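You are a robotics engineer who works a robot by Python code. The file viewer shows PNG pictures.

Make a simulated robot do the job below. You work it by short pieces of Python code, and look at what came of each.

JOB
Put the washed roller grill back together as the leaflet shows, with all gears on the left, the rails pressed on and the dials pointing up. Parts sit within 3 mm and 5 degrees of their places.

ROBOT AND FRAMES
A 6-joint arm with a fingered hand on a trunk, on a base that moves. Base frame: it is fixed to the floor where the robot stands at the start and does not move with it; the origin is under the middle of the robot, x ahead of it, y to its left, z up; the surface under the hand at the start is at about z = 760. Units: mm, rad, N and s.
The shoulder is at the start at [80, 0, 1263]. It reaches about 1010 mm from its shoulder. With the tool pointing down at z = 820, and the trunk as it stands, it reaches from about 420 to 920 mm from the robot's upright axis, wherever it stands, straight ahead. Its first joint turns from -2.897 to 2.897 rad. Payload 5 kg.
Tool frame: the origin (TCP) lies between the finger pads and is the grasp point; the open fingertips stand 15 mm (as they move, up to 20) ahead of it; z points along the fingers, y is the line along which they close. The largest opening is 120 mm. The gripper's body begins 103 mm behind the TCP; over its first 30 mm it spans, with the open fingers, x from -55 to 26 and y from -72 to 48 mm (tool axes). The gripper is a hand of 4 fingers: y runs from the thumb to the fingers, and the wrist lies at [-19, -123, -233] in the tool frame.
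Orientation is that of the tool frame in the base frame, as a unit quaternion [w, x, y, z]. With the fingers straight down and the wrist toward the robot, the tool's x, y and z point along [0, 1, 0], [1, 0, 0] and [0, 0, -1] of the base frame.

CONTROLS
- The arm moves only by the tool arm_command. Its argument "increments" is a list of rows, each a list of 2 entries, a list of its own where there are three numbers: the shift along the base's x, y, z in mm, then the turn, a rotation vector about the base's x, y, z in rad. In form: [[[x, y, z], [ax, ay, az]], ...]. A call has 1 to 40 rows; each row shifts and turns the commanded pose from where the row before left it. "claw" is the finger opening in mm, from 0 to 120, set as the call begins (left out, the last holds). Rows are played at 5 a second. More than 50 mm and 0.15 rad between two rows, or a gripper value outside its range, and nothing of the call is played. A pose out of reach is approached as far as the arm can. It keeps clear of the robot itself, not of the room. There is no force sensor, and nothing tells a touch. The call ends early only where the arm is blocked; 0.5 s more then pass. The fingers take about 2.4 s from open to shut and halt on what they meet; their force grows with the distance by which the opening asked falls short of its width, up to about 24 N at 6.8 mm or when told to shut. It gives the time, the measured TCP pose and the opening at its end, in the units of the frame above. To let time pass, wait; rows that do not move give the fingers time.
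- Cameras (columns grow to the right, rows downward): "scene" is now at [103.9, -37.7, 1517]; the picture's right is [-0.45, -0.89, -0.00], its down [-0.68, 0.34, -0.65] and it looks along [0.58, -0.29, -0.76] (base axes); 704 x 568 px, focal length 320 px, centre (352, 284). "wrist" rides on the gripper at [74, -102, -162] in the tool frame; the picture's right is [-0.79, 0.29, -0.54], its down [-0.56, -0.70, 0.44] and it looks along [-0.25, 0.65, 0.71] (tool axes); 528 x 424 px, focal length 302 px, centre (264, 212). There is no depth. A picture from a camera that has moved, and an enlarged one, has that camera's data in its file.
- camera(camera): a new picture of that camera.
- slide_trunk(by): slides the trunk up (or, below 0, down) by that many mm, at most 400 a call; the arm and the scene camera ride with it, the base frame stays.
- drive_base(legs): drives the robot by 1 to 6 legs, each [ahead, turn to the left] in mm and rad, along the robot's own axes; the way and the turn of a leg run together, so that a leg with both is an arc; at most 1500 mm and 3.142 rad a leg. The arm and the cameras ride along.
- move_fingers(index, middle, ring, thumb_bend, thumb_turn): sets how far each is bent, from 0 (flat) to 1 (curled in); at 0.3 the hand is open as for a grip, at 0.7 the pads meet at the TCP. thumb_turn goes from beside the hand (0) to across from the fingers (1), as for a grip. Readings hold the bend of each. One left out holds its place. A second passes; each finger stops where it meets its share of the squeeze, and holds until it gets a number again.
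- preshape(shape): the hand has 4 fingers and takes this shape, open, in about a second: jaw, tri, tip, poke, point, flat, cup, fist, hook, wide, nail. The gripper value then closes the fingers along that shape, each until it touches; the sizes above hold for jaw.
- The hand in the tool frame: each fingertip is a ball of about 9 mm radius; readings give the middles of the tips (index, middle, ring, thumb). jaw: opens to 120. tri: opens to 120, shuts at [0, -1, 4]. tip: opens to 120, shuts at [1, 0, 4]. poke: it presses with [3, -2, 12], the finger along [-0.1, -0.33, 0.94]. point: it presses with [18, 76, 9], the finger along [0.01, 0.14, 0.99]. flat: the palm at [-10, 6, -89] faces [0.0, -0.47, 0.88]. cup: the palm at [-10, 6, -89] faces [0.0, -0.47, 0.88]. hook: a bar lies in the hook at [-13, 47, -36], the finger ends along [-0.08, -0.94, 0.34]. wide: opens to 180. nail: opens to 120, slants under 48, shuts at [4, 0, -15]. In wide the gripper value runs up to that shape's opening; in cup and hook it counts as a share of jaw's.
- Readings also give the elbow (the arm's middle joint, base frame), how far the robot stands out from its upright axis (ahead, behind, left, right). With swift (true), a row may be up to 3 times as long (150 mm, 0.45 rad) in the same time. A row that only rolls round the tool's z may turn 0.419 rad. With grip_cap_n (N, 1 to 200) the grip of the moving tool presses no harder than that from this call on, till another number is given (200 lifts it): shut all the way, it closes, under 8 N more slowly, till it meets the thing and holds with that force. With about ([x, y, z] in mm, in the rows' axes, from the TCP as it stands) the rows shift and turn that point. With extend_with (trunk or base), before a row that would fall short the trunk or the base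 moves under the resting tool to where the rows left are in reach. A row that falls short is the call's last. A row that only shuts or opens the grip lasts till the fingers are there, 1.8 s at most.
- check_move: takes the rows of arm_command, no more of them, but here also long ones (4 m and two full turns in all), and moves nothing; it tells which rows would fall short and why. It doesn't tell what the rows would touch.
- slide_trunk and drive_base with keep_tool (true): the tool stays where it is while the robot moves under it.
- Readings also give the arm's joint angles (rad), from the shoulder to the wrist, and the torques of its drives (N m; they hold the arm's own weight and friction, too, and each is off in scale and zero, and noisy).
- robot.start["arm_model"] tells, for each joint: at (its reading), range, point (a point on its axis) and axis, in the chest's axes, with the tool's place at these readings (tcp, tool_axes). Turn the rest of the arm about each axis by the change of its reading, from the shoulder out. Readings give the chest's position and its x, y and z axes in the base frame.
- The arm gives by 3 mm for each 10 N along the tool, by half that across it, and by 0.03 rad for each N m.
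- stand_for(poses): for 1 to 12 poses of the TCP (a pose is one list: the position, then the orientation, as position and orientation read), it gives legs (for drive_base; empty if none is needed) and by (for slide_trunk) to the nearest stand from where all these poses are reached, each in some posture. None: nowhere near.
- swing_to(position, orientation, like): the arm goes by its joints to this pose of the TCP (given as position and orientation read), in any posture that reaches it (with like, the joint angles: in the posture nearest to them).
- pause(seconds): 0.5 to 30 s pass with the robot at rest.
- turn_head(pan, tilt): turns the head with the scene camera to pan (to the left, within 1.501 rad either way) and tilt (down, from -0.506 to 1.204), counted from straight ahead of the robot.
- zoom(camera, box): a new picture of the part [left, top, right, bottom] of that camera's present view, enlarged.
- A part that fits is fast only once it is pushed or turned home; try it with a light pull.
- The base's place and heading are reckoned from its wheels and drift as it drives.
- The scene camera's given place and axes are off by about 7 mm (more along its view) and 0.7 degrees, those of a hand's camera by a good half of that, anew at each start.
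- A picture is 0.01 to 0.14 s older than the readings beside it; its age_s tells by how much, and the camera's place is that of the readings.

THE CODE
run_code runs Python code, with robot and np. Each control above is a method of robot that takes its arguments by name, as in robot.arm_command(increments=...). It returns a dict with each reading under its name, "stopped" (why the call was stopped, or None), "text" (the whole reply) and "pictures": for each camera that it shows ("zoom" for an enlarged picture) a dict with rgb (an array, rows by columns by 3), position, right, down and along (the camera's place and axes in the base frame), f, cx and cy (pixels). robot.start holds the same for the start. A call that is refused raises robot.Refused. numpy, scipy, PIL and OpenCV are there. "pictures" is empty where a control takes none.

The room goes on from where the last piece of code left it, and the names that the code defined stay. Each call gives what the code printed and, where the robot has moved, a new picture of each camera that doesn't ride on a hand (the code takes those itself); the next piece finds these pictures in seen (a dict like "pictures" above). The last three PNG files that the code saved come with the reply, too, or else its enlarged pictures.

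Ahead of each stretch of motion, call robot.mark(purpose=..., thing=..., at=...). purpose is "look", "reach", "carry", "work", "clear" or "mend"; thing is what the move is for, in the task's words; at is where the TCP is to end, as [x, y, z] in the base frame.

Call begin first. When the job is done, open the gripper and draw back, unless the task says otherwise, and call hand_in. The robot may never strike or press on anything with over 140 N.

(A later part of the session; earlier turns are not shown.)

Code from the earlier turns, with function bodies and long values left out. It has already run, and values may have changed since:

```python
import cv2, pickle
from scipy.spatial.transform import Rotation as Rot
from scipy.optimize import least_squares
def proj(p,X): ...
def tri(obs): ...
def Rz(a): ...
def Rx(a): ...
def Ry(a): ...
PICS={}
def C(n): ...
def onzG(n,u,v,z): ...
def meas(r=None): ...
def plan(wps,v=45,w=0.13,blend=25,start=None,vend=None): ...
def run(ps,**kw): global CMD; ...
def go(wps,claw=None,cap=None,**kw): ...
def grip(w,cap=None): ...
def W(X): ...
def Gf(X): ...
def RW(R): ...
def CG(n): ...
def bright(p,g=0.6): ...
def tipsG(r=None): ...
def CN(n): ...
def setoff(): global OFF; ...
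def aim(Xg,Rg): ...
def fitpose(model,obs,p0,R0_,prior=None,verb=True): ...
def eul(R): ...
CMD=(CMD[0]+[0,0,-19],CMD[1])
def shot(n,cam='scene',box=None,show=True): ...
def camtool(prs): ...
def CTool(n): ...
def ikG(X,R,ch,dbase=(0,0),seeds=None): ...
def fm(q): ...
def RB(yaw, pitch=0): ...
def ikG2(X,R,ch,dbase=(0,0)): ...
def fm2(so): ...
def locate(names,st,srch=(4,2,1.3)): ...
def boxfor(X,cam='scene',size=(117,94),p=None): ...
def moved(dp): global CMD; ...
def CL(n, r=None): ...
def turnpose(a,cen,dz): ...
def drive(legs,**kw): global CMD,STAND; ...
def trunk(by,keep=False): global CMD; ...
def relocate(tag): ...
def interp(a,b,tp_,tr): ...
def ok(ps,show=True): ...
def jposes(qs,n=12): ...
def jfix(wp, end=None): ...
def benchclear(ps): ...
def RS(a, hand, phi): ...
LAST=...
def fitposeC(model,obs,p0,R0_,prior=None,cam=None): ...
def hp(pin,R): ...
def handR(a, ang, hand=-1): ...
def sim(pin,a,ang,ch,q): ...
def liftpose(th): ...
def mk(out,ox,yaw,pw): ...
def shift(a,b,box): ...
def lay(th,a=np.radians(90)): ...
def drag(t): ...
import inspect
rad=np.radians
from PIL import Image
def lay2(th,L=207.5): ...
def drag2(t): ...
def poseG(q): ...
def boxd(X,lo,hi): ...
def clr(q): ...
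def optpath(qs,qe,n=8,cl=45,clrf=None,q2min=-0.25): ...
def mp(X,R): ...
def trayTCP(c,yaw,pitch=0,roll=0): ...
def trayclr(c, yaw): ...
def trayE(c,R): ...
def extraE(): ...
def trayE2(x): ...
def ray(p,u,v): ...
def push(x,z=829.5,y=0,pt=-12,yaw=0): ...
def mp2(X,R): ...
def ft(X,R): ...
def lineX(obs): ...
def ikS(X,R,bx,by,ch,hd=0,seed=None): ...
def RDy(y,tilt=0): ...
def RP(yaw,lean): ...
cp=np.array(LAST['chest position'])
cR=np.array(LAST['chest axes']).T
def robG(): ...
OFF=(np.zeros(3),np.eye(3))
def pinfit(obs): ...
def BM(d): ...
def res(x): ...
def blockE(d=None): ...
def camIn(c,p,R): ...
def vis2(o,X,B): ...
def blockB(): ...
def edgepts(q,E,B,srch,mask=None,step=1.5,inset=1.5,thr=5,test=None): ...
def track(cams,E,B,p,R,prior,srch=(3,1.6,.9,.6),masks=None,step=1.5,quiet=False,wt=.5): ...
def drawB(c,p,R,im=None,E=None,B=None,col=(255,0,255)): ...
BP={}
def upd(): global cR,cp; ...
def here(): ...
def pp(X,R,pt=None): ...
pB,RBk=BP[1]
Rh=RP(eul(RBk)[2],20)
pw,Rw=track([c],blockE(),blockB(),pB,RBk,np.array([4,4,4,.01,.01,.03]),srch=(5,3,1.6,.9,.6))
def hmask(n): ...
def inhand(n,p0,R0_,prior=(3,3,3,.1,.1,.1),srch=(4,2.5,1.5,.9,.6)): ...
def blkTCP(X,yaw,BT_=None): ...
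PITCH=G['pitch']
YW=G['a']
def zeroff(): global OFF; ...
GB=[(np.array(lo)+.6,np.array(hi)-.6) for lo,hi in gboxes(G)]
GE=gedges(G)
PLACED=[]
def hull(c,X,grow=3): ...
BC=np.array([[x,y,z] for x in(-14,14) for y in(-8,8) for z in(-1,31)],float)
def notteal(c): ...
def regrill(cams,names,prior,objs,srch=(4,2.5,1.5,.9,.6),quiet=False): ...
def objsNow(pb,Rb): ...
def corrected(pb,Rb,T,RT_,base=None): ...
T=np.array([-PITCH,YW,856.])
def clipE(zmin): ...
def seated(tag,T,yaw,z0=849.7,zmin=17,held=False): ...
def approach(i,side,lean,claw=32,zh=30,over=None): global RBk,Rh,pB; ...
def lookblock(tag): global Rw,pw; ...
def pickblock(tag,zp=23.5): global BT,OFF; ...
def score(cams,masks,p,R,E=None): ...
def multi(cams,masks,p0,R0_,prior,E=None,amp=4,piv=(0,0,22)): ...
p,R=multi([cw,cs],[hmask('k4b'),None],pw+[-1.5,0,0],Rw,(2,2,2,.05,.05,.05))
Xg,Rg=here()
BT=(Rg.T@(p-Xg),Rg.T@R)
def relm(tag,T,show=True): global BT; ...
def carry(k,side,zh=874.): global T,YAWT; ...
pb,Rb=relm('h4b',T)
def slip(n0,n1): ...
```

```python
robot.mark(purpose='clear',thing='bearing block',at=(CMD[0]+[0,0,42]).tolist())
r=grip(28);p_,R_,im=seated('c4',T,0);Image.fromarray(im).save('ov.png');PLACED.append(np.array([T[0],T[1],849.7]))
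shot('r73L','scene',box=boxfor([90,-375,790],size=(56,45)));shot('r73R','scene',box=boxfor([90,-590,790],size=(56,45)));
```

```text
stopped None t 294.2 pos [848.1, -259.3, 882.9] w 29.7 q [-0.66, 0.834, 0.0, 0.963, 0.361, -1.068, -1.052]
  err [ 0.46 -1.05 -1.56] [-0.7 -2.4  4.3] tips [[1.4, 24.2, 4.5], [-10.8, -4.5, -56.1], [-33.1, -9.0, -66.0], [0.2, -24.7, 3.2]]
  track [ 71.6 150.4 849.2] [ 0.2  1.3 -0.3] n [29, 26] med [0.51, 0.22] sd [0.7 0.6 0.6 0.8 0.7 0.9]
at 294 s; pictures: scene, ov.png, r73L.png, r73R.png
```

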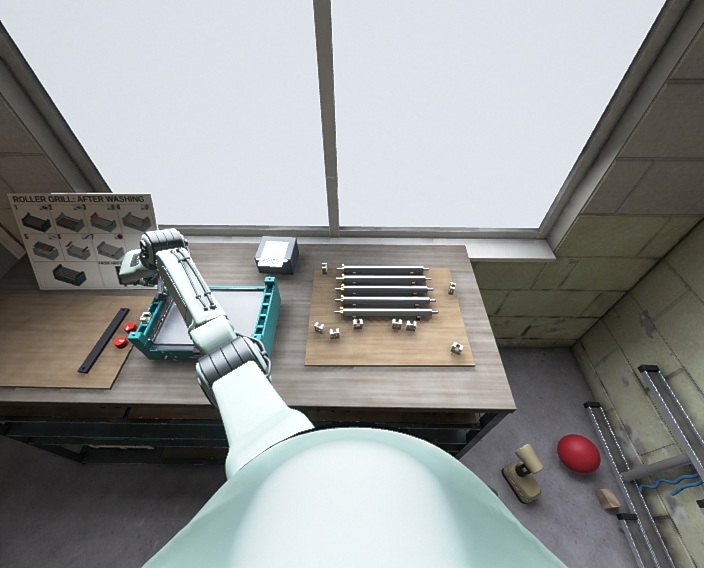

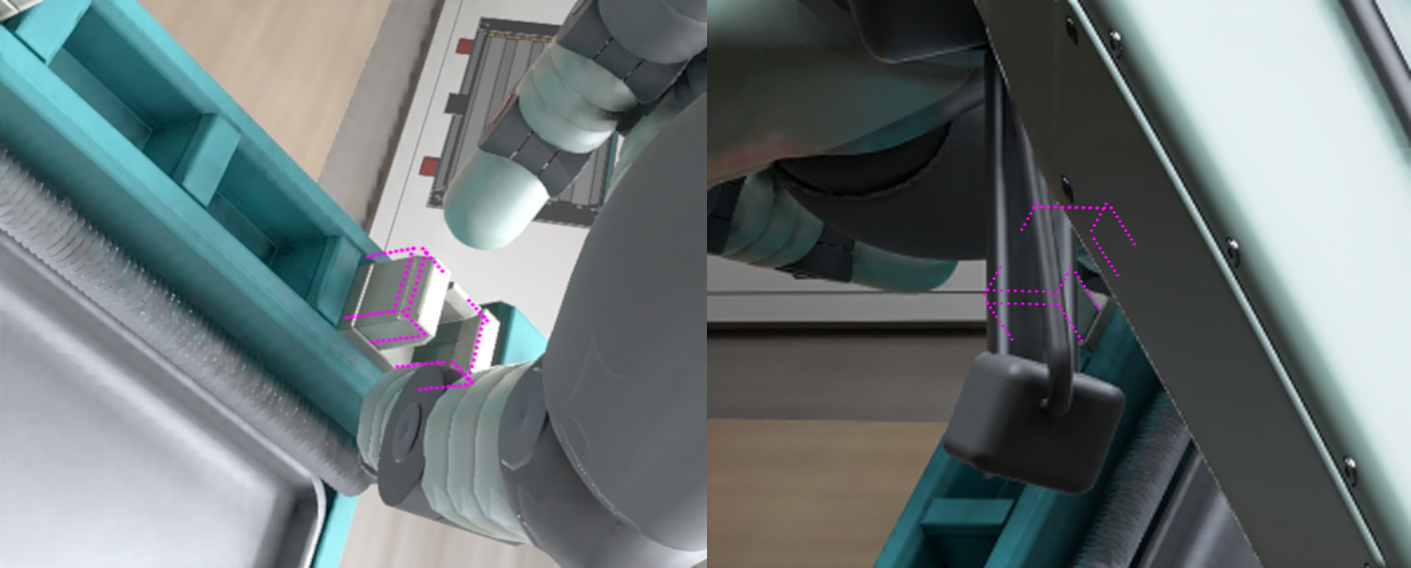

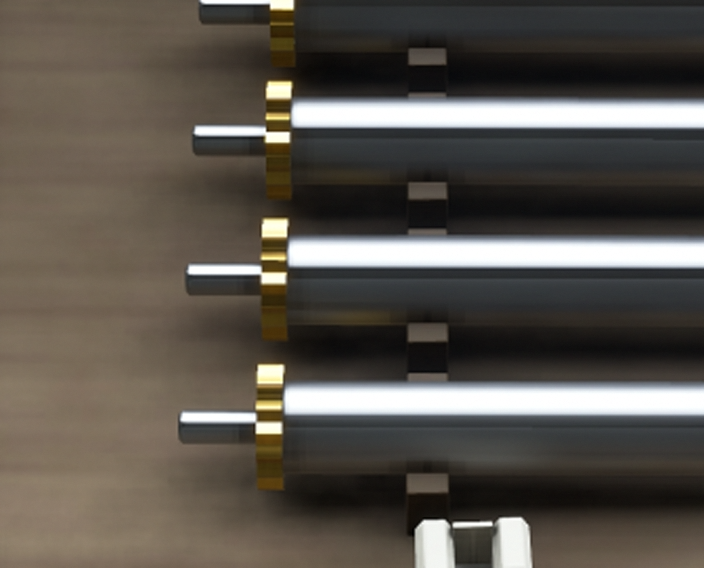

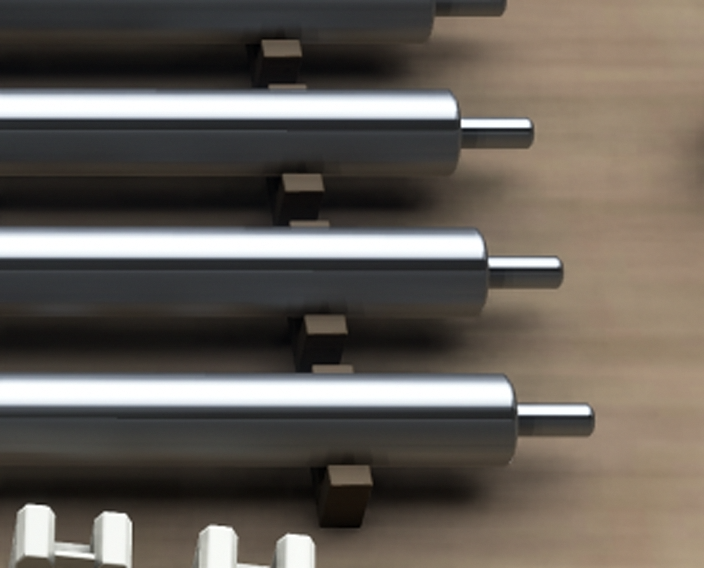

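```python
for (a,b) in[((179,427),(82,307)),((187,279),(151,343)),((193,140),(204,370))]:
    print(tri([(CG('r73L'),a[0]+.5,a[1]+.5),(CL('w67'),b[0]+.5,b[1]+.5)]))
c=CG('r73L');d=np.linalg.norm(np.array([47,-380,792])-c['position']);k=(np.array([47,-380,792])-c['position'])@c['along']/c['f']
print('dia',(473-383)*k,'gear',(489-364)*k,'axle',(443-411)*k,k)
for z in(790,793):
  print(z,[np.round(onzG('r73L',u,v,z),1).tolist() for u,v in[(179,427),(256,427),(285,427)]],[np.round(onzG('r73R',u,v,z),1).tolist() for u,v in[(516,419),(594,419)]])
print('cradle base',onzG('r73R',319,526,770),onzG('r73R',363,527,770),onzG('r73L',407,532,770))
for z in(784,788,792):print(z,onzG('r73R',328,485,z),onzG('r73R',372,485,z),onzG('r73L',407,491,z),onzG('r73L',449,491,z))
```

```text
(array([  46.39, -335.71,  790.35]), [0.388393183647271, 0.388393183647222])
(array([  91.28, -335.15,  789.13]), [0.21979748693814763, 0.2197974869381764])
(array([ 136.26, -334.29,  788.2 ]), [0.14066857788277815, 0.140668577882874])
dia 21.14075574111191 gear 29.362160751544323 axle 7.516713152395346 0.23489728601235457
790 [[46.8, -335.3, 790.0], [47.1, -353.4, 790.0], [47.2, -360.3, 790.0]] [[50.3, -623.9, 790.0], [50.5, -642.2, 790.0]]
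793 [[44.7, -335.6, 793.0], [44.9, -353.6, 793.0], [45.0, -360.4, 793.0]] [[48.1, -623.0, 793.0], [48.4, -641.3, 793.0]]
cradle base [  32.97 -578.69  770.  ] [  32.83 -589.04  770.  ] [  31.49 -389.2   770.  ]
784 [  35.01 -578.9   784.  ] [  35.16 -589.19  784.  ] [  33.52 -389.17  784.  ] [  33.66 -399.    784.  ]
788 [  32.23 -577.96  788.  ] [  32.38 -588.2   788.  ] [  30.75 -389.2   788.  ] [  30.89 -398.99  788.  ]
792 [  29.46 -577.02  792.  ] [  29.6  -587.21  792.  ] [  27.98 -389.24  792.  ] [  28.12 -398.97  792.  ]
at 294 s; pictures: none, as the robot has not moved
```

```python
def RPP(yaw,lean,pitch=7): return Rz(rad(yaw))@Ry(rad(-pitch))@RP(0,lean)
def approach(i,side,lean,claw=30,zh=28,pitch=7,ztr=912):
    global Rh,pB,RBk
    upd();zeroff();pB,RBk=BP[i];Rh=RPP((eul(RBk)[2]+90*side+180)%360-180,lean,pitch);pin=pB+[0,0,24];Xg,Rg=here()
    e=pin+[0,0,zh];d=e[:2]-Xg[:2];t=np.clip((-215-Xg[1])/d[1],.3,.9);m=Xg[:2]+d*t
    R1=interp((Xg,Rg),(e,Rh),0,t if t>.6 else t*1.2)[1]
    wp=[aim(Xg+[0,0,40],Rg),aim(np.r_[m,ztr],R1),pp(e+[0,0,22],Rh),pp(e,Rh)]
    ps=plan(wp,v=48,w=0.145,blend=16)
    X=np.array([Gf(p) for p,R in ps]);cl=boxd(X[2:],(-104,-164,700),(104,164,887)).min();print('TCP clear of grill',round(cl));assert cl>20
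    robot.mark(purpose='reach',thing='bearing block',at=W(pin).tolist());assert ok(ps,False)
    if claw<27:
        r=run(ps[:3]);assert not r['stopped'];ps=ps[3:]
    r=run(ps,claw=float(claw));assert not r['stopped']
# keep one flowing move: the fingers narrow only after they have risen past the block
def approach(i,side,lean,claw=30,zh=28,pitch=7,ztr=915):
    global Rh,pB,RBk
    upd();zeroff();pB,RBk=BP[i];Rh=RPP((eul(RBk)[2]+90*side+180)%360-180,lean,pitch);pin=pB+[0,0,24];Xg,Rg=here()
    e=pin+[0,0,zh];d=e[:2]-Xg[:2];t=np.clip((-215-Xg[1])/d[1],.3,.9);m=Xg[:2]+d*t
    R1=interp((Xg,Rg),(e,Rh),0,t if t>.6 else t*1.2)[1]
    wp=[aim(Xg+[0,0,40],Rg),aim(np.r_[m,ztr],R1),pp(e+[0,0,22],Rh),pp(e,Rh)]
    ps=plan(wp,v=48,w=0.145,blend=16)
    X=np.array([Gf(p) for p,R in ps]);cl=boxd(X[2:],(-104,-164,700),(104,164,887)).min();print('TCP clear of grill',round(cl));assert cl>20
    robot.mark(purpose='reach',thing='bearing block',at=W(pin).tolist());assert ok(ps,False)
    r=run(ps,claw=float(claw));assert not r['stopped']
approach(5,1,20,claw=21);im=lookblock('k5');Image.fromarray(im).save('blk.png')
shot('z74','scene',box=boxfor([20,150,870],size=(64,52)));
```

```text
TCP clear of grill 29
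rows 16 bad [] min margin 0.51 max step 0.19 elbow z 900 q end [-0.11  0.09  0.    2.   -0.33 -1.32 -0.08]
stopped None t 297.8 pos [608.3, -768.2, 819.1] w 21.7 q [-0.106, 0.093, 0.0, 1.981, -0.33, -1.306, -0.087]
  err [ 2.47 -3.38 -6.66] [-1.1  6.3  4.2] tips [[0.5, 20.3, 5.6], [-10.5, -3.8, -56.6], [-32.9, -9.3, -64.9], [0.2, -21.0, 2.4]]
  track [   6.8 -404.   769.2] [  0.1  -0.6 -86.8] n [107] med [0.06] sd [0.5 0.5 0.8 0.3 0.4 0.4]
  vs scene [-1.4 -0.3 -0.8]
at 298 s; pictures: scene, blk.png, z74.png
```

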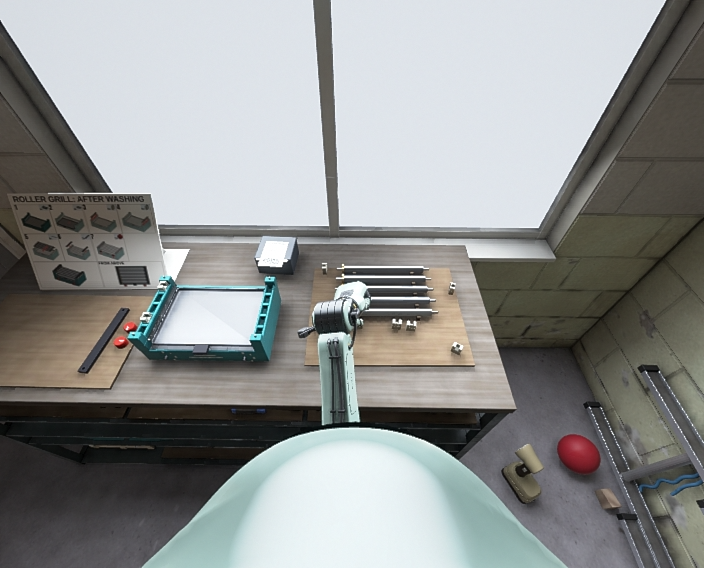

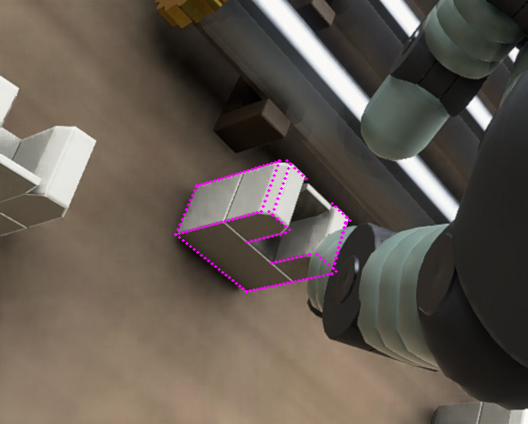

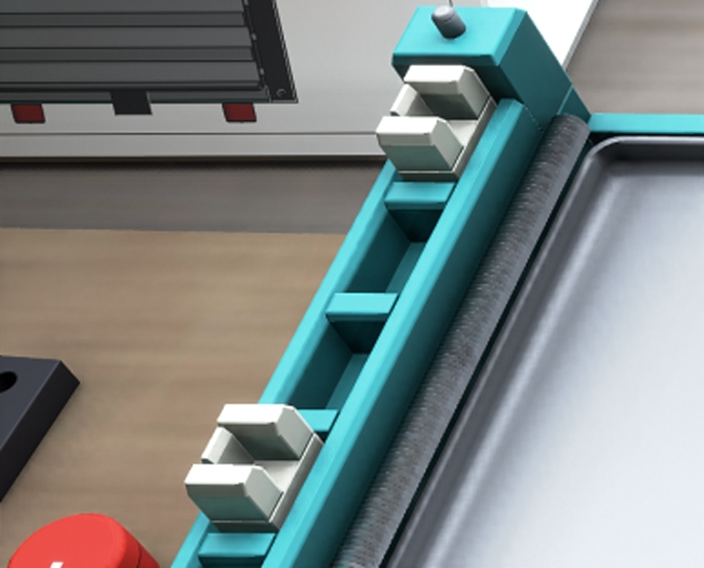

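```python
src=inspect.getsource(plan).replace("(n-k)/3.5))","((n-k)/(3.5 if v<20 else 5.5))**(1 if v<20 else 1.4)))");exec(src)
def pickblock(tag,zp=24,py=-1.2):
    global OFF,BT
    setoff();P_,_=meas();rdir=(P_-cp-cR@[80,0,0])*[1,1,0];rdir/=np.linalg.norm(rdir);tdir=np.cross([0,0,1],rdir)
    OFF=(0.2*rdir+0.45*(OFF[0]@tdir)*tdir+[0,0,-2.0],np.eye(3));PT=np.array([1.0,py,4.2]);pin=pw+[0,0,zp]
    r=go([pp(pin,Rh,PT)],v=9);assert not r['stopped']
    print('  tips',np.round((tipsG()[[0,3]]-pw)@Rw,1).tolist())
    r=grip(0,cap=10);shot(tag+'b','wrist',box=[170,210,330,338],show=False);shot(tag+'s','scene',box=boxfor(pB+[0,0,20],size=(50,40)),show=False)
    cs=CG(tag+'s');cs['position']=cs['position']+(pw-pB);cw=CL(tag+'b');Xg,Rg=here()
    tp=(tipsG()[[0,3]]).mean(0);p0=pw+Rg[:,1]*((tp-pw-[0,0,zp])@Rg[:,1]+1)*.6
    p,R=multi([cw,cs],[hmask(tag+'b'),None],p0,Rw,(2,2,2,.04,.02,.04),amp=3);BT=(Rg.T@(p-Xg),Rg.T@R)
    print('  tips in block',np.round((np.array(LAST['fingertips'])[[0,3]]-BT[0])@BT[1],1).tolist())
    return np.hstack([cv2.resize(drawB(cw,p,R,bright(cw)),(707,568)),drawB(cs,p,R)])
im=pickblock('k5',24.5,-0.3);Image.fromarray(im).save('blk.png')
```

```text
rows 5 bad [] min margin 0.57 max step 0.02 elbow z 898 q end [-0.11  0.06  0.    1.95 -0.34 -1.25 -0.06]
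stopped None t 299.2 pos [605.7, -766.4, 797.8] w 21.7 q [-0.11, 0.063, 0.0, 1.944, -0.339, -1.244, -0.063]
  err [ 0.69 -2.46 -2.15] [-4.1  6.9  5.2] tips [[0.5, 20.3, 5.6], [-10.5, -3.8, -56.6], [-32.9, -9.3, -64.9], [0.2, -21.0, 2.4]]
  tips [[2.2, 21.8, 25.6], [1.6, -19.5, 23.9]]
stopped None t 300.3 pos [605.7, -766.4, 797.4] w 12.1 q [-0.11, 0.063, 0.0, 1.944, -0.339, -1.244, -0.063]
  err [ 0.69 -2.46 -2.55] [-4.1  6.9  5.2] tips [[2.3, 11.5, 3.5], [-10.8, -4.4, -59.2], [-33.9, -9.1, -68.1], [0.0, -14.8, 3.2]]
  multi [   8.4 -404.3  770.3] [  2.6   0.2 -79.8] score 77
  tips in block [[0.4, 12.3, 23.8], [-0.5, -14.0, 23.0]]
at 300 s; pictures: scene, blk.png
```

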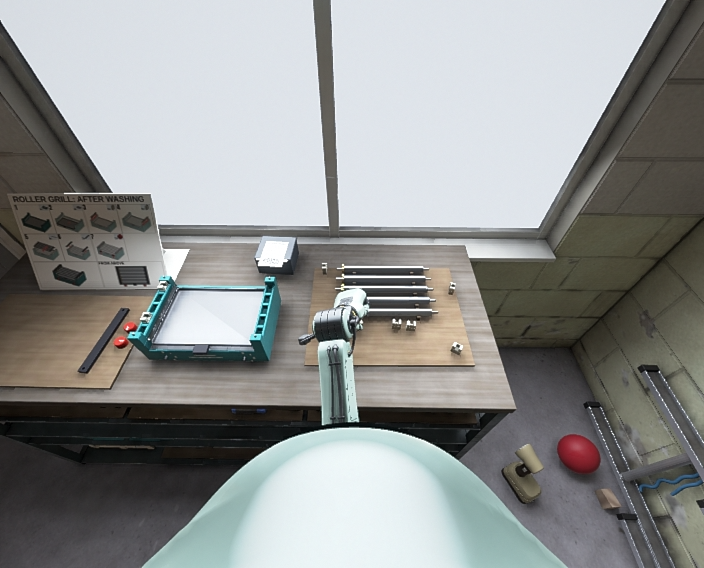

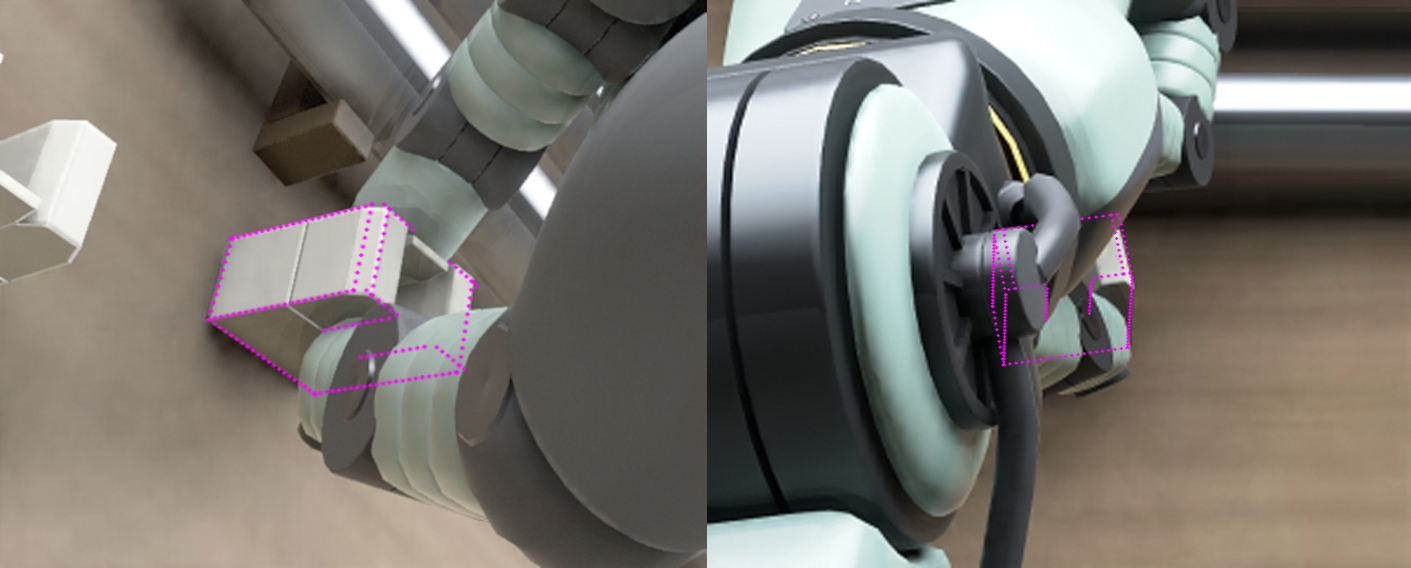

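```python
def notblock(c):
    a=c['rgb'].astype(int);t=((a[...,0]>=a[...,1]-4)&(a[...,1]>=a[...,2])&(a[...,0]-a[...,2]<0.2*a[...,0])&(a[...,1]>85)).astype(np.uint8);t=cv2.erode(t,np.ones((5,5),np.uint8))
    return ~(cv2.dilate(t,np.ones((21,21),np.uint8))>0)
def relm(tag,T):
    global BT
    wn=[tag+'w',tag+'wa'];sn=[tag+'s'];shot(wn[0],'wrist',show=False);shot(wn[1],'wrist',box=[130,190,330,350],show=False);shot(sn[0],'scene',box=boxfor([T[0],T[1],878],size=(50,40)),show=False)
    Xg,Rg=here();BT,_=inhand(wn[1],*BT,prior=(.7,.7,.7,.012,.012,.012),srch=(1.5,.9,.6));pb,Rb=Xg+Rg@BT[0],Rg@BT[1];print('  by arm',np.round(pb,1),np.round(eul(Rb),1))
    best=None;cands=[]
    for dz in(0,3,-3):
        cs0=[CL(n) for n in wn]
        for c in cs0:c['position']=c['position']+[0,0,dz]
        cw,dw=regrill(cs0,wn,(3,3,3,.005,.005,.005),objsNow(pb+[0,0,dz],Rb),quiet=True);dw=(dw[0]-[0,0,dz],dw[1]);s=0
        for c,n in zip(cw,wn):
            m=notteal(c)|hmask(n)|hull(c,BC@Rb.T+pb);M=edgepts(c,GE,GB,.8,m,3);e=((proj(c,M[:,:3])-M[:,3:5])*M[:,5:7]).sum(1)*M[:,7];s+=np.exp(-(e/.3)**2).sum()
        cands.append((round(s),np.round((pb-dw[0])@dw[1],1).tolist()))
        if best is None or s>best[0]:best=(s,cw,dw)
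    _,cw,dw=best;print('  ',cands)
    p1,R1=(pb-dw[0])@dw[1],dw[1].T@Rb;print('  wrist ',np.round(p1,1),np.round(eul(R1),1))
    cs,ds=regrill([CG(n) for n in sn],sn,(1,1,1,.001,.001,.001),objsNow(pb,Rb),srch=(2,1.2,.7),quiet=True)
    for c in cw+cs:c['_c']={}
    p2,R2=track([cw[-1],cs[-1]],blockE(),blockB(),p1,R1,np.array([.8,.8,.8,.012,.012,.012]),srch=(1.5,.9,.6),masks=[hmask(wn[-1]),notblock(cs[-1])])
    a=drawB(cw[-1],p2,R2,bright(cw[-1]));a=drawB(cw[-1],np.zeros(3),np.eye(3),a,GE,GB,(255,200,0));b=drawB(cs[-1],p2,R2);b=drawB(cs[-1],np.zeros(3),np.eye(3),b,GE,GB,(255,200,0))
    Image.fromarray(np.hstack([cv2.resize(a,(707,568)),b])).save('ov.png')
    return p2,R2
carry(1,1,873.);pb,Rb=relm('h5',T)
```

```text
lowest over right wall 907.2999999999998
rows 18 bad [] min margin 0.42 max step 0.13 elbow z 899 q end [-0.7   0.76  0.    1.16  0.26 -1.17 -0.87]
stopped None t 304.3 pos [816.1, -251.7, 895.4] w 11.2 q [-0.702, 0.759, 0.0, 1.157, 0.253, -1.164, -0.862]
  err [-0.19  0.37 -3.96] [-2.5  1.4 -4.6] tips [[2.3, 13.1, 4.4], [-11.5, -3.0, -69.2], [-33.3, -5.0, -77.7], [0.3, -13.5, 2.5]]
  by arm [ 35.  150.7 868.6] [-1.  -0.5 -0.5]
   [(83, [37.2, 150.4, 870.1]), (82, [37.2, 150.4, 870.1]), (141, [37.1, 149.0, 868.7])]
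  wrist  [ 37.1 149.  868.7] [-0.6 -0.5 -0.4]
  track [ 37.3 149.  868.8] [-1.1 -0.6 -0.6] n [76, 21] med [0.12, 0.15] sd [0.4 0.3 0.4 0.5 0.4 0.5]
at 304 s; pictures: scene, ov.png
```

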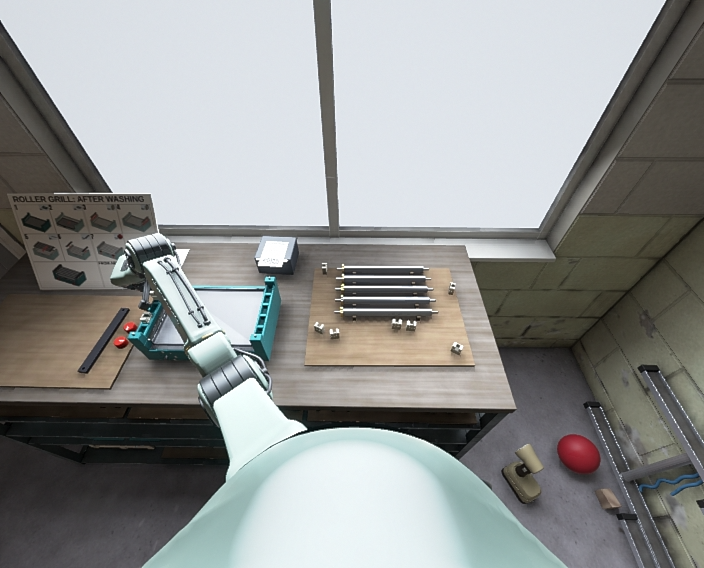

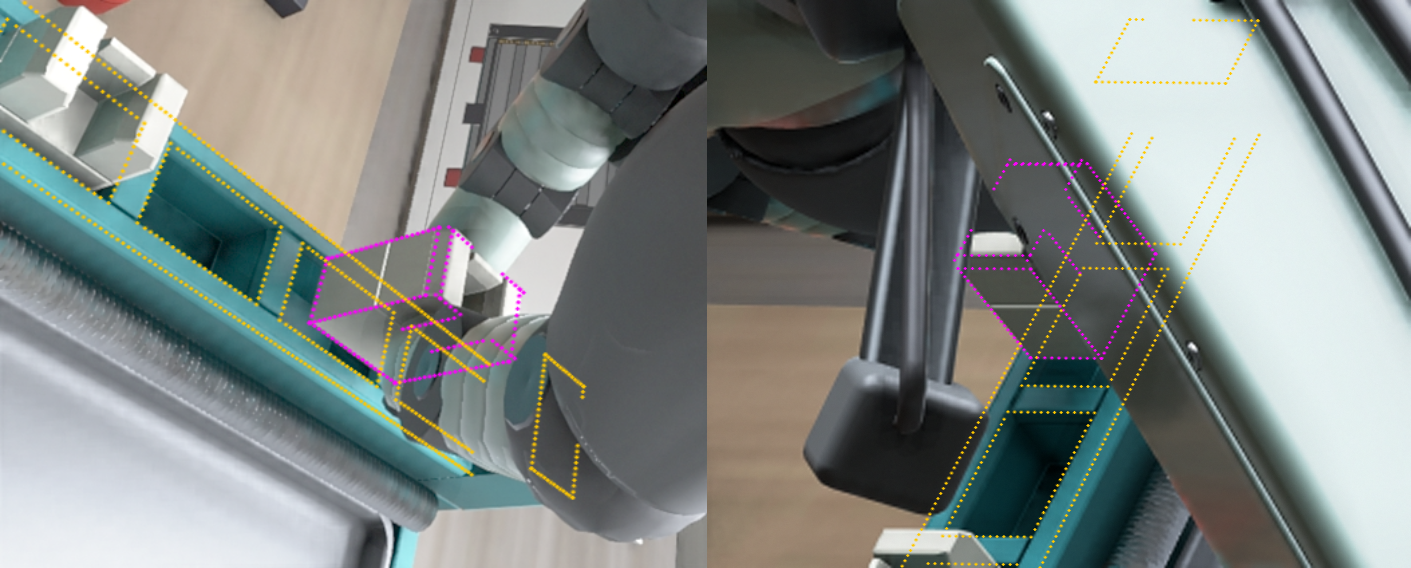

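```python
def insert(tag,zb=855.):
    Tx=T*[1,1,0];RT_=Rz(rad(YAWT))
    if abs(T[0])>70: Tx[0]=np.sign(T[0])*71.5
    z1=max(867.,pb[2]-4)
    r=go([corrected(pb,Rb,Tx+[0,0,z1],RT_),corrected(pb,Rb,Tx+[0,0,zb],RT_)],v=4.5,w=0.03,blend=1.5)
    shot(tag+'i','wrist',box=[130,190,330,350],show=False);Image.fromarray(slip(tag+'wa',tag+'i')).save('ov.png')
insert('h5',854.5)
```

```text
rows 6 bad [] min margin 0.84 max step 0.02 elbow z 1029 q end [-0.69  0.75  0.    1.14  0.3  -1.13 -0.89]
stopped None t 305.6 pos [814.8, -250.7, 884.0] w 12.0 q [-0.693, 0.742, 0.0, 1.143, 0.291, -1.129, -0.888]
  err [-0.68  0.2  -1.08] [-1.2 -2.5 -4. ] tips [[1.6, 12.9, 4.3], [-11.5, -3.0, -69.2], [-33.3, -5.0, -77.7], [1.1, -13.4, 3.3]]
at 306 s; pictures: scene, ov.png
```

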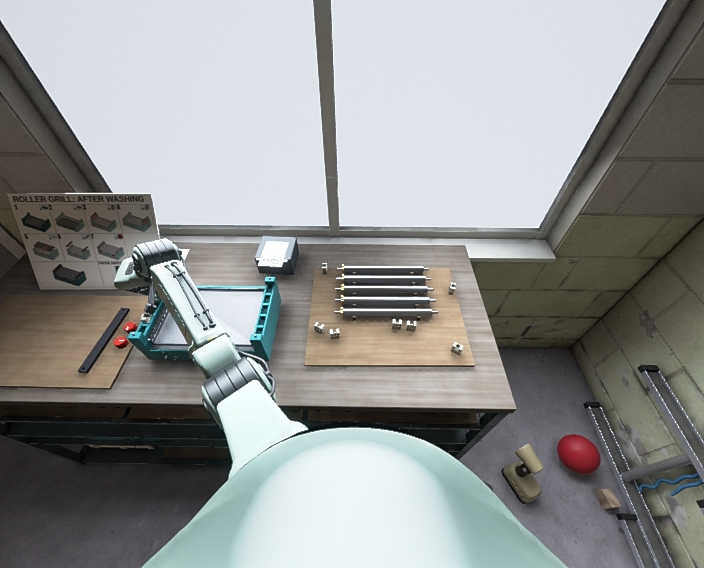

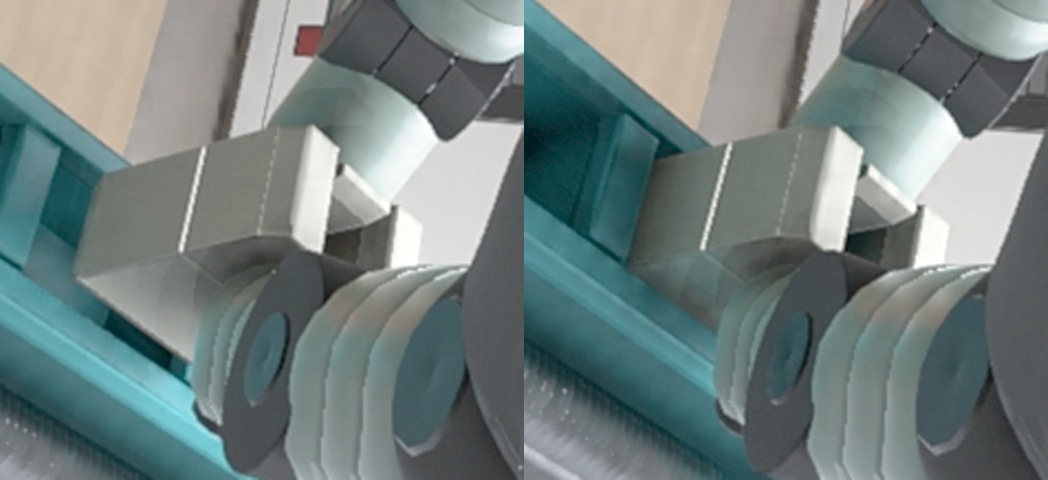

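```python
def regw(wn,objs):
    best=None
    for dz in(0,3,-3):
        cs0=[CL(n) for n in wn]
        for c in cs0:c['position']=c['position']+[0,0,dz]
        cw,dw=regrill(cs0,wn,(3,3,3,.005,.005,.005),objs,quiet=True);dw=(dw[0]-[0,0,dz],dw[1]);s=0
        for c,n in zip(cw,wn):
            m=notteal(c)|hmask(n)
            for X in objs:m|=hull(c,X)
            M=edgepts(c,GE,GB,.8,m,3);e=((proj(c,M[:,:3])-M[:,3:5])*M[:,5:7]).sum(1)*M[:,7];s+=np.exp(-(e/.3)**2).sum()
        if best is None or s>best[0]:best=(s,cw,dw)
    return best[1],best[2],best[0]
def release(tag,w=27):
    robot.mark(purpose='clear',thing='bearing block',at=(CMD[0]+[0,0,40]).tolist());r=grip(w)
    wn=[tag+'cw',tag+'ca'];shot(wn[0],'wrist',show=False);shot(wn[1],'wrist',box=[130,190,330,350],show=False)
    p0=np.array([T[0],T[1],849.7]);R0_=Rz(rad(YAWT));cw,dw,s=regw(wn,objsNow(p0,R0_));c=cw[-1];c['_c']={};E=clipE(17)
    p2,R2=track([c],E,blockB(),p0,R0_,np.array([.8,.8,2,.02,.02,.03]),srch=(2,1.3,.9,.6),masks=[hmask(wn[1])]);sc=score([c],[hmask(wn[1])],p2,R2,E);print('  seat score',round(sc),'reg',round(s))
    PLACED.append(p0);im=drawB(c,p2,R2,bright(c),E);Image.fromarray(im).save('ov.png')
    return abs(p2[2]-849.7)<1.8 and sc>15
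good=release('h5');print(good)
if good:
    approach(9,1,20,claw=30);im=lookblock('k9')
    assert np.linalg.norm(pw-pB)<5
    im2=pickblock('k9');Image.fromarray(np.hstack([cv2.resize(im,(707,568)),im2])).save('blk.png')
```

```text
stopped None t 307.3 pos [814.6, -251.1, 883.7] w 28.0 q [-0.693, 0.742, 0.0, 1.141, 0.29, -1.129, -0.888]
  err [-0.88 -0.2  -1.38] [-2.  -4.4 -2. ] tips [[0.7, 21.7, 5.7], [-11.6, -3.6, -56.0], [-33.2, -7.4, -65.6], [-0.2, -22.6, 2.6]]
  track [ 35.8 150.6 850.5] [ 0.2 -0.3  0.5] n [58] med [0.09] sd [0.6 0.5 0.5 0.7 0.5 0.7]
  seat score 41 reg 84
True
TCP clear of grill 29
rows 23 bad [] min margin 0.36 max step 0.17 elbow z 898 q end [ 0.39  0.11  0.    1.97 -0.4  -1.35  0.  ]
stopped None t 312.3 pos [445.3, -995.6, 825.4] w 28.0 q [0.387, 0.106, 0.0, 1.974, -0.401, -1.344, 0.0]
  err [-1.28  0.11 -0.36] [1.7 3.1 3.5] tips [[0.9, 24.0, 5.5], [-11.6, -3.6, -56.0], [-33.2, -7.4, -65.6], [0.3, -25.1, 4.3]]
  track [ -68.6 -674.9  771.1] [   0.2   -0.1 -122.8] n [103] med [0.08] sd [0.1 0.6 0.6 0.4 0.3 0.4]
  vs scene [-2.5 -0.4  1.1]
rows 5 bad [] min margin 0.60 max step 0.02 elbow z 899 q end [ 0.39  0.09  0.    1.93 -0.41 -1.28  0.03]
stopped None t 313.7 pos [443.3, -995.8, 798.6] w 28.0 q [0.387, 0.084, 0.0, 1.923, -0.415, -1.278, 0.037]
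  err [-1.62  0.08 -2.89] [-1.   1.7 -1.8] tips [[0.9, 24.0, 5.5], [-11.6, -3.6, -56.0], [-33.2, -7.4, -65.6], [0.3, -25.1, 4.3]]
  tips [[0.8, 24.0, 24.9], [2.2, -24.9, 20.4]]
stopped None t 315.2 pos [443.4, -995.8, 798.9] w 9.4 q [0.387, 0.084, 0.0, 1.923, -0.415, -1.278, 0.037]
  err [-1.52  0.08 -2.59] [-1.   1.7 -1.8] tips [[1.9, 14.0, 4.4], [-11.8, -4.4, -61.1], [-33.5, -7.3, -71.1], [0.2, -13.2, 3.1]]
  multi [ -68.2 -675.1  772. ] [   1.3   -1.7 -117.9] score 88
  tips in block [[1.6, 14.0, 23.5], [1.0, -13.2, 22.6]]
at 315 s; pictures: scene, ov.png
```

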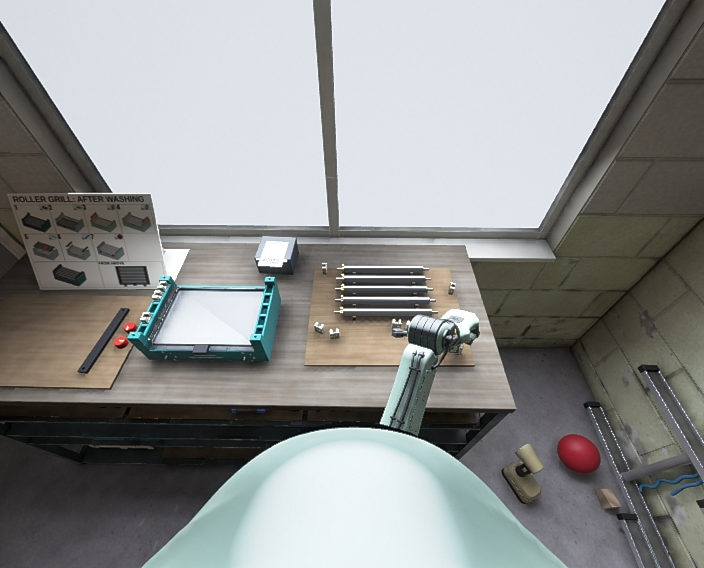

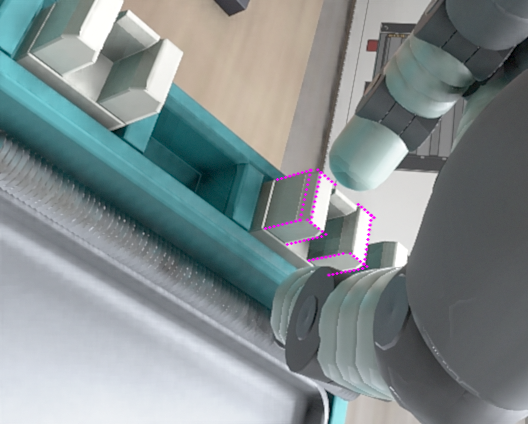

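```python
Image.fromarray(im2).save('blk.png')
```

```text
at 315 s; pictures: blk.png
```

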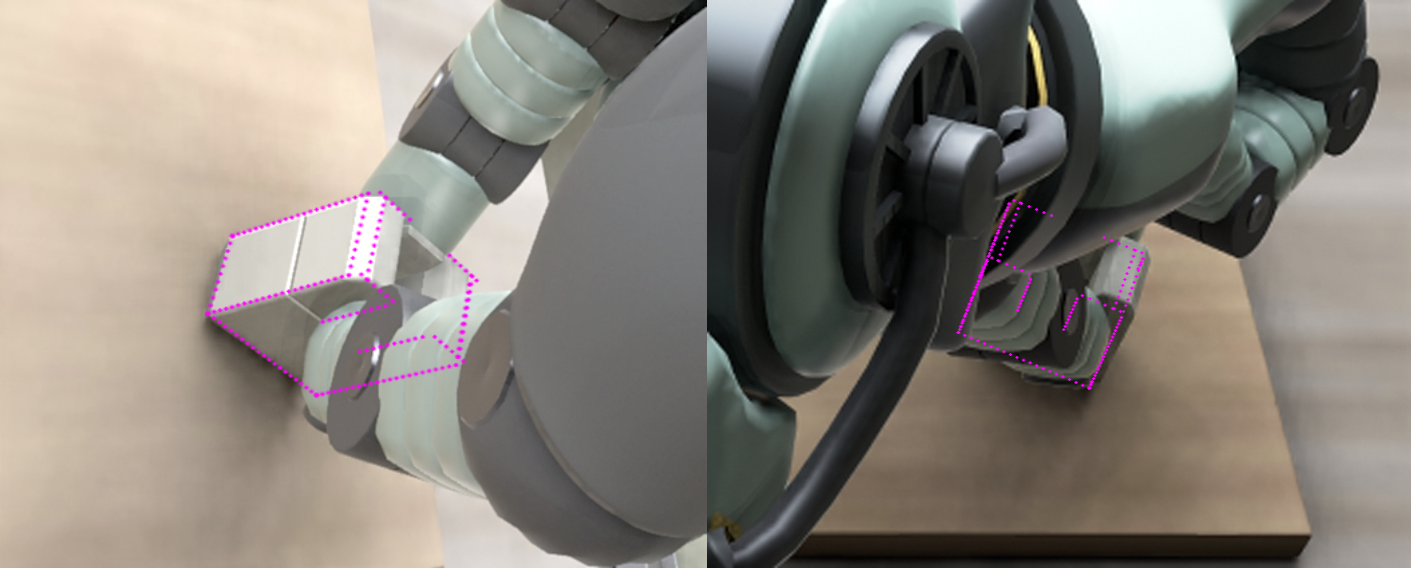

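```python
def track(cams,E,B,p,R,prior,srch=(3,1.6,.9,.6),masks=None,step=1.5,quiet=False,wt=.5,extra=None):
    p0,R0_=np.array(p,float),R;x=np.zeros(6)
    for c in cams: c.setdefault('_c',{})
    pose=lambda x:(p0+x[:3],Rot.from_rotvec(x[3:]).as_matrix()@R0_)
    for s in srch:
        Ms=[edgepts(camIn(c,*pose(x)),E,B,s,None if masks is None else masks[i],step) for i,c in enumerate(cams)]
        def res(x):
            pp,RR=pose(x);o=[]
            for c,m in zip(cams,Ms):
                e=((proj(c,m[:,:3]@RR.T+pp)-m[:,3:5])*m[:,5:7]).sum(1)*m[:,7];f=s/3;o.append(np.sign(e)*np.sqrt(np.log1p((e/f)**2))*wt*f/.2)
            if extra is not None:o.append(extra(pp,RR))
            return np.concatenate(o+[x/prior])
        r=least_squares(res,x,x_scale=[1,1,1,.03,.03,.03]);x=r.x
    pp,RR=pose(x);es=[((proj(c,m[:,:3]@RR.T+pp)-m[:,3:5])*m[:,5:7]).sum(1)*m[:,7] for c,m in zip(cams,Ms)]
    if not quiet: print('  track',np.round(pp,1),np.round(eul(RR),1),'n',[len(e) for e in es],'med',[round(float(np.median(abs(e))),2) for e in es if len(e)],'sd',np.round(np.sqrt(np.diag(np.linalg.inv(r.jac.T@r.jac)))*[1,1,1,57,57,57],1))
    return pp,RR
SIDE=1;MIDY={1:-0.9,-1:2.0}
def contact(tips):
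    def f(p,R):
        t=(tips-p)@R;k=1 if SIDE>0 else 0
        return np.array([(t[k,0]+0.3*SIDE)/.45,(t[:,1].mean()-MIDY[SIDE])/(.3 if SIDE>0 else MIDS)])
    return f
MIDS=1.0
def multi(cams,masks,p0,R0_,prior,E=None,amp=4,piv=(0,0,22),extra=None):
    E=blockE() if E is None else E;best=None;piv=np.array(piv,float)
    for c in cams:c['_c']={}
    for rx,ry,rz in[(0,0,0),(0,0,5),(amp,0,4),(-amp,0,4),(0,amp,4),(0,-amp,4),(2*amp,0,4),(-2*amp,0,4)]:
        R1=R0_@Rx(rad(rx))@Ry(rad(ry))@Rz(rad(rz));p1=p0+R0_@piv-R1@piv
        p,R=track(cams,E,blockB(),p1,R1,np.array(prior),srch=(2.2,1.4,.9,.6),masks=masks,quiet=True,extra=extra);s=score(cams,masks,p,R,E)-(0 if extra is None else (extra(p,R)**2).sum())
        if best is None or s>best[0]:best=(s,p,R)
    print('  multi',np.round(best[1],1),np.round(eul(best[2]),1),'score',round(best[0]));return best[1:]
def fithand(tag,zp=24):
    global BT
    cs=CG(tag+'s');cs['position']=cs['position']+(pw-pB);cw=CL(tag+'b');Xg,Rg=here();tp=tipsG()[[0,3]]
    p0=pw+Rw[:,1]*((tp.mean(0)-pw)@Rw[:,1]-MIDY[SIDE])*.8
    p,R=multi([cw,cs],[hmask(tag+'b'),notblock(cs)],p0,Rw,(2,2,1,.04,.02,.06),amp=3,extra=contact(tp));BT=(Rg.T@(p-Xg),Rg.T@R)
    print('  tips in block',np.round((np.array(LAST['fingertips'])[[0,3]]-BT[0])@BT[1],1).tolist())
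    return np.hstack([cv2.resize(drawB(cw,p,R,bright(cw)),(707,568)),drawB(cs,p,R)])
def pickblock(tag,zp=24,py=-1.0):
    global OFF
    setoff();P_,_=meas();rdir=(P_-cp-cR@[80,0,0])*[1,1,0];rdir/=np.linalg.norm(rdir);tdir=np.cross([0,0,1],rdir)
    OFF=(0.2*rdir+0.6*(OFF[0]@tdir)*tdir+[0,0,-2.2],np.eye(3));PT=np.array([0.8,py,4.2]);pin=pw+[0,0,zp]
    r=go([pp(pin,Rh,PT)],v=9);assert not r['stopped']
    print('  tips',np.round((tipsG()[[0,3]]-pw)@Rw,1).tolist())
    r=grip(0,cap=10);shot(tag+'b','wrist',box=[170,210,330,338],show=False);shot(tag+'s','scene',box=boxfor(pB+[0,0,20],size=(50,40)),show=False)
    return fithand(tag,zp)
im2=fithand('k9');Image.fromarray(im2).save('blk.png')
def inhand(n,p0,R0_,prior=(3,3,3,.1,.1,.1),srch=(4,2.5,1.5,.9,.6)):
    ct=CTool(n);p,R=track([ct],blockE(),blockB(),p0,R0_,np.array(prior),srch=srch,masks=[hmask(n)],quiet=True,extra=contact(np.array(LAST['fingertips'])[[0,3]]));im=drawB(ct,p,R);return (p,R),im
carry(0,1,874.);pb,Rb=relm('h9',T)
```

```text
multi [ -68.  -675.1  771.5] [  -0.3   -0.2 -116.6] score 65
  tips in block [[1.3, 13.1, 24.4], [0.2, -14.1, 22.7]]
lowest over right wall 907.2999999999997
rows 25 bad [] min margin 0.31 max step 0.13 elbow z 896 q end [-0.71  0.67  0.    1.32  0.31 -1.21 -0.86]
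stopped None t 320.6 pos [780.0, -241.7, 897.3] w 9.8 q [-0.71, 0.663, 0.0, 1.323, 0.314, -1.21, -0.862]
  err [-2.18  0.35 -3.36] [-2.5  1.3  4.6] tips [[1.9, 14.0, 4.4], [-11.0, -3.9, -69.0], [-32.7, -4.2, -77.4], [0.2, -13.2, 3.1]]
  by arm [ -2.3 150.2 869.7] [ 0.5 -0.   0.6]
   [(81, [0.2, 149.8, 869.3]), (83, [-0.8, 147.7, 872.8]), (95, [0.1, 148.9, 870.0])]
  wrist  [  0.1 148.9 870. ] [ 0.8 -0.1  0.6]
  track [  0.1 149.  870. ] [ 1.1 -0.2  0.7] n [77, 3] med [0.13, 0.48] sd [0.4 0.4 0.5 0.5 0.4 0.5]
at 321 s; pictures: scene, blk.png, ov.png
```

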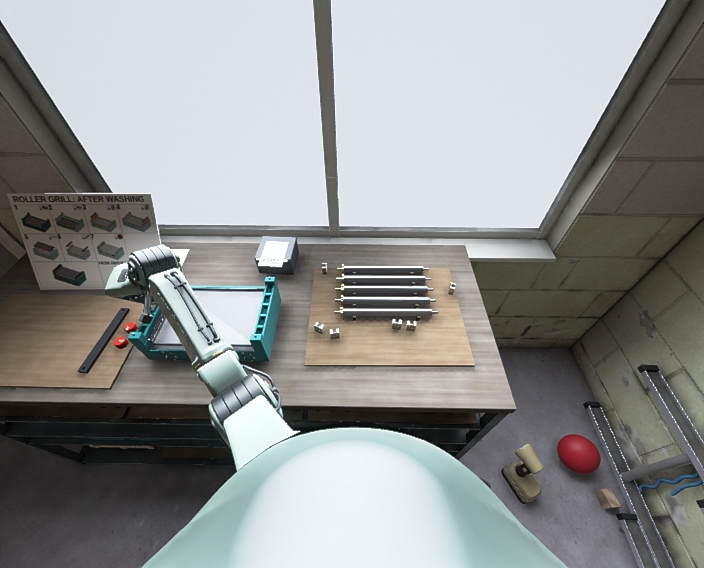

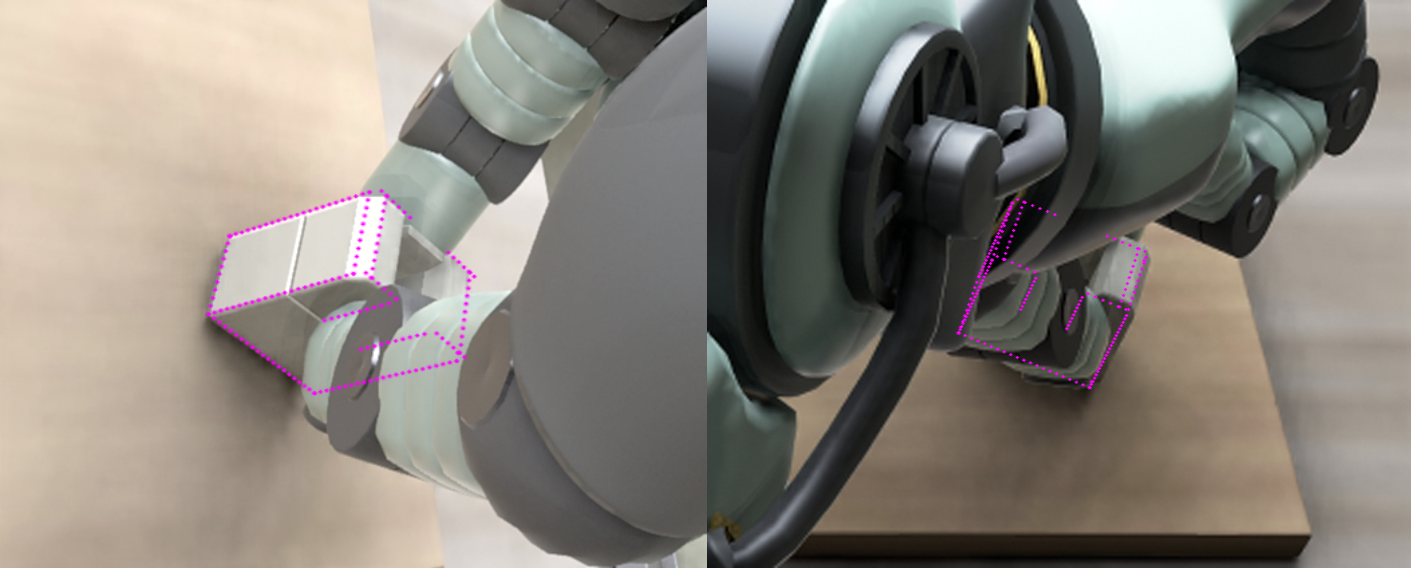

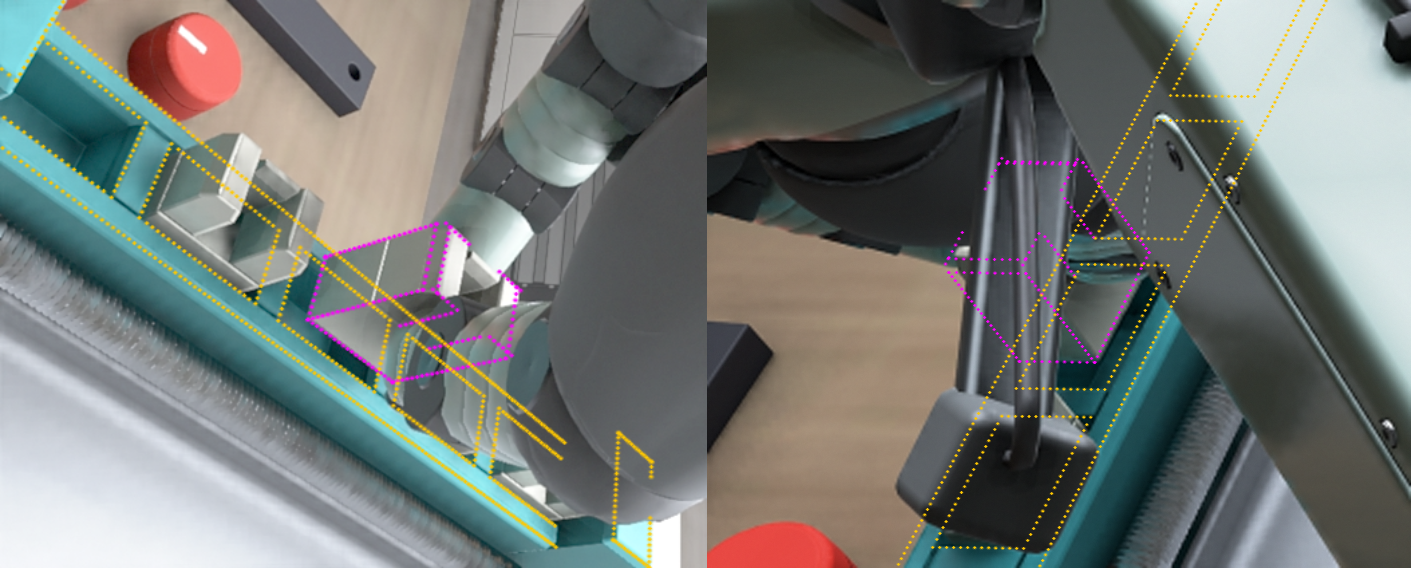

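```python
insert('h9',854.)
```

```text
rows 6 bad [] min margin 0.80 max step 0.01 elbow z 1006 q end [-0.72  0.67  0.    1.28  0.29 -1.18 -0.85]
stopped None t 322.2 pos [783.9, -240.4, 882.4] w 9.4 q [-0.721, 0.667, 0.0, 1.278, 0.286, -1.175, -0.848]
  err [ 1.17 -0.15 -2.33] [ 0.6  2.2 -1.8] tips [[1.7, 13.2, 5.2], [-11.0, -3.9, -69.0], [-32.7, -4.2, -77.4], [1.5, -12.5, 2.7]]
at 322 s; pictures: scene, ov.png
```

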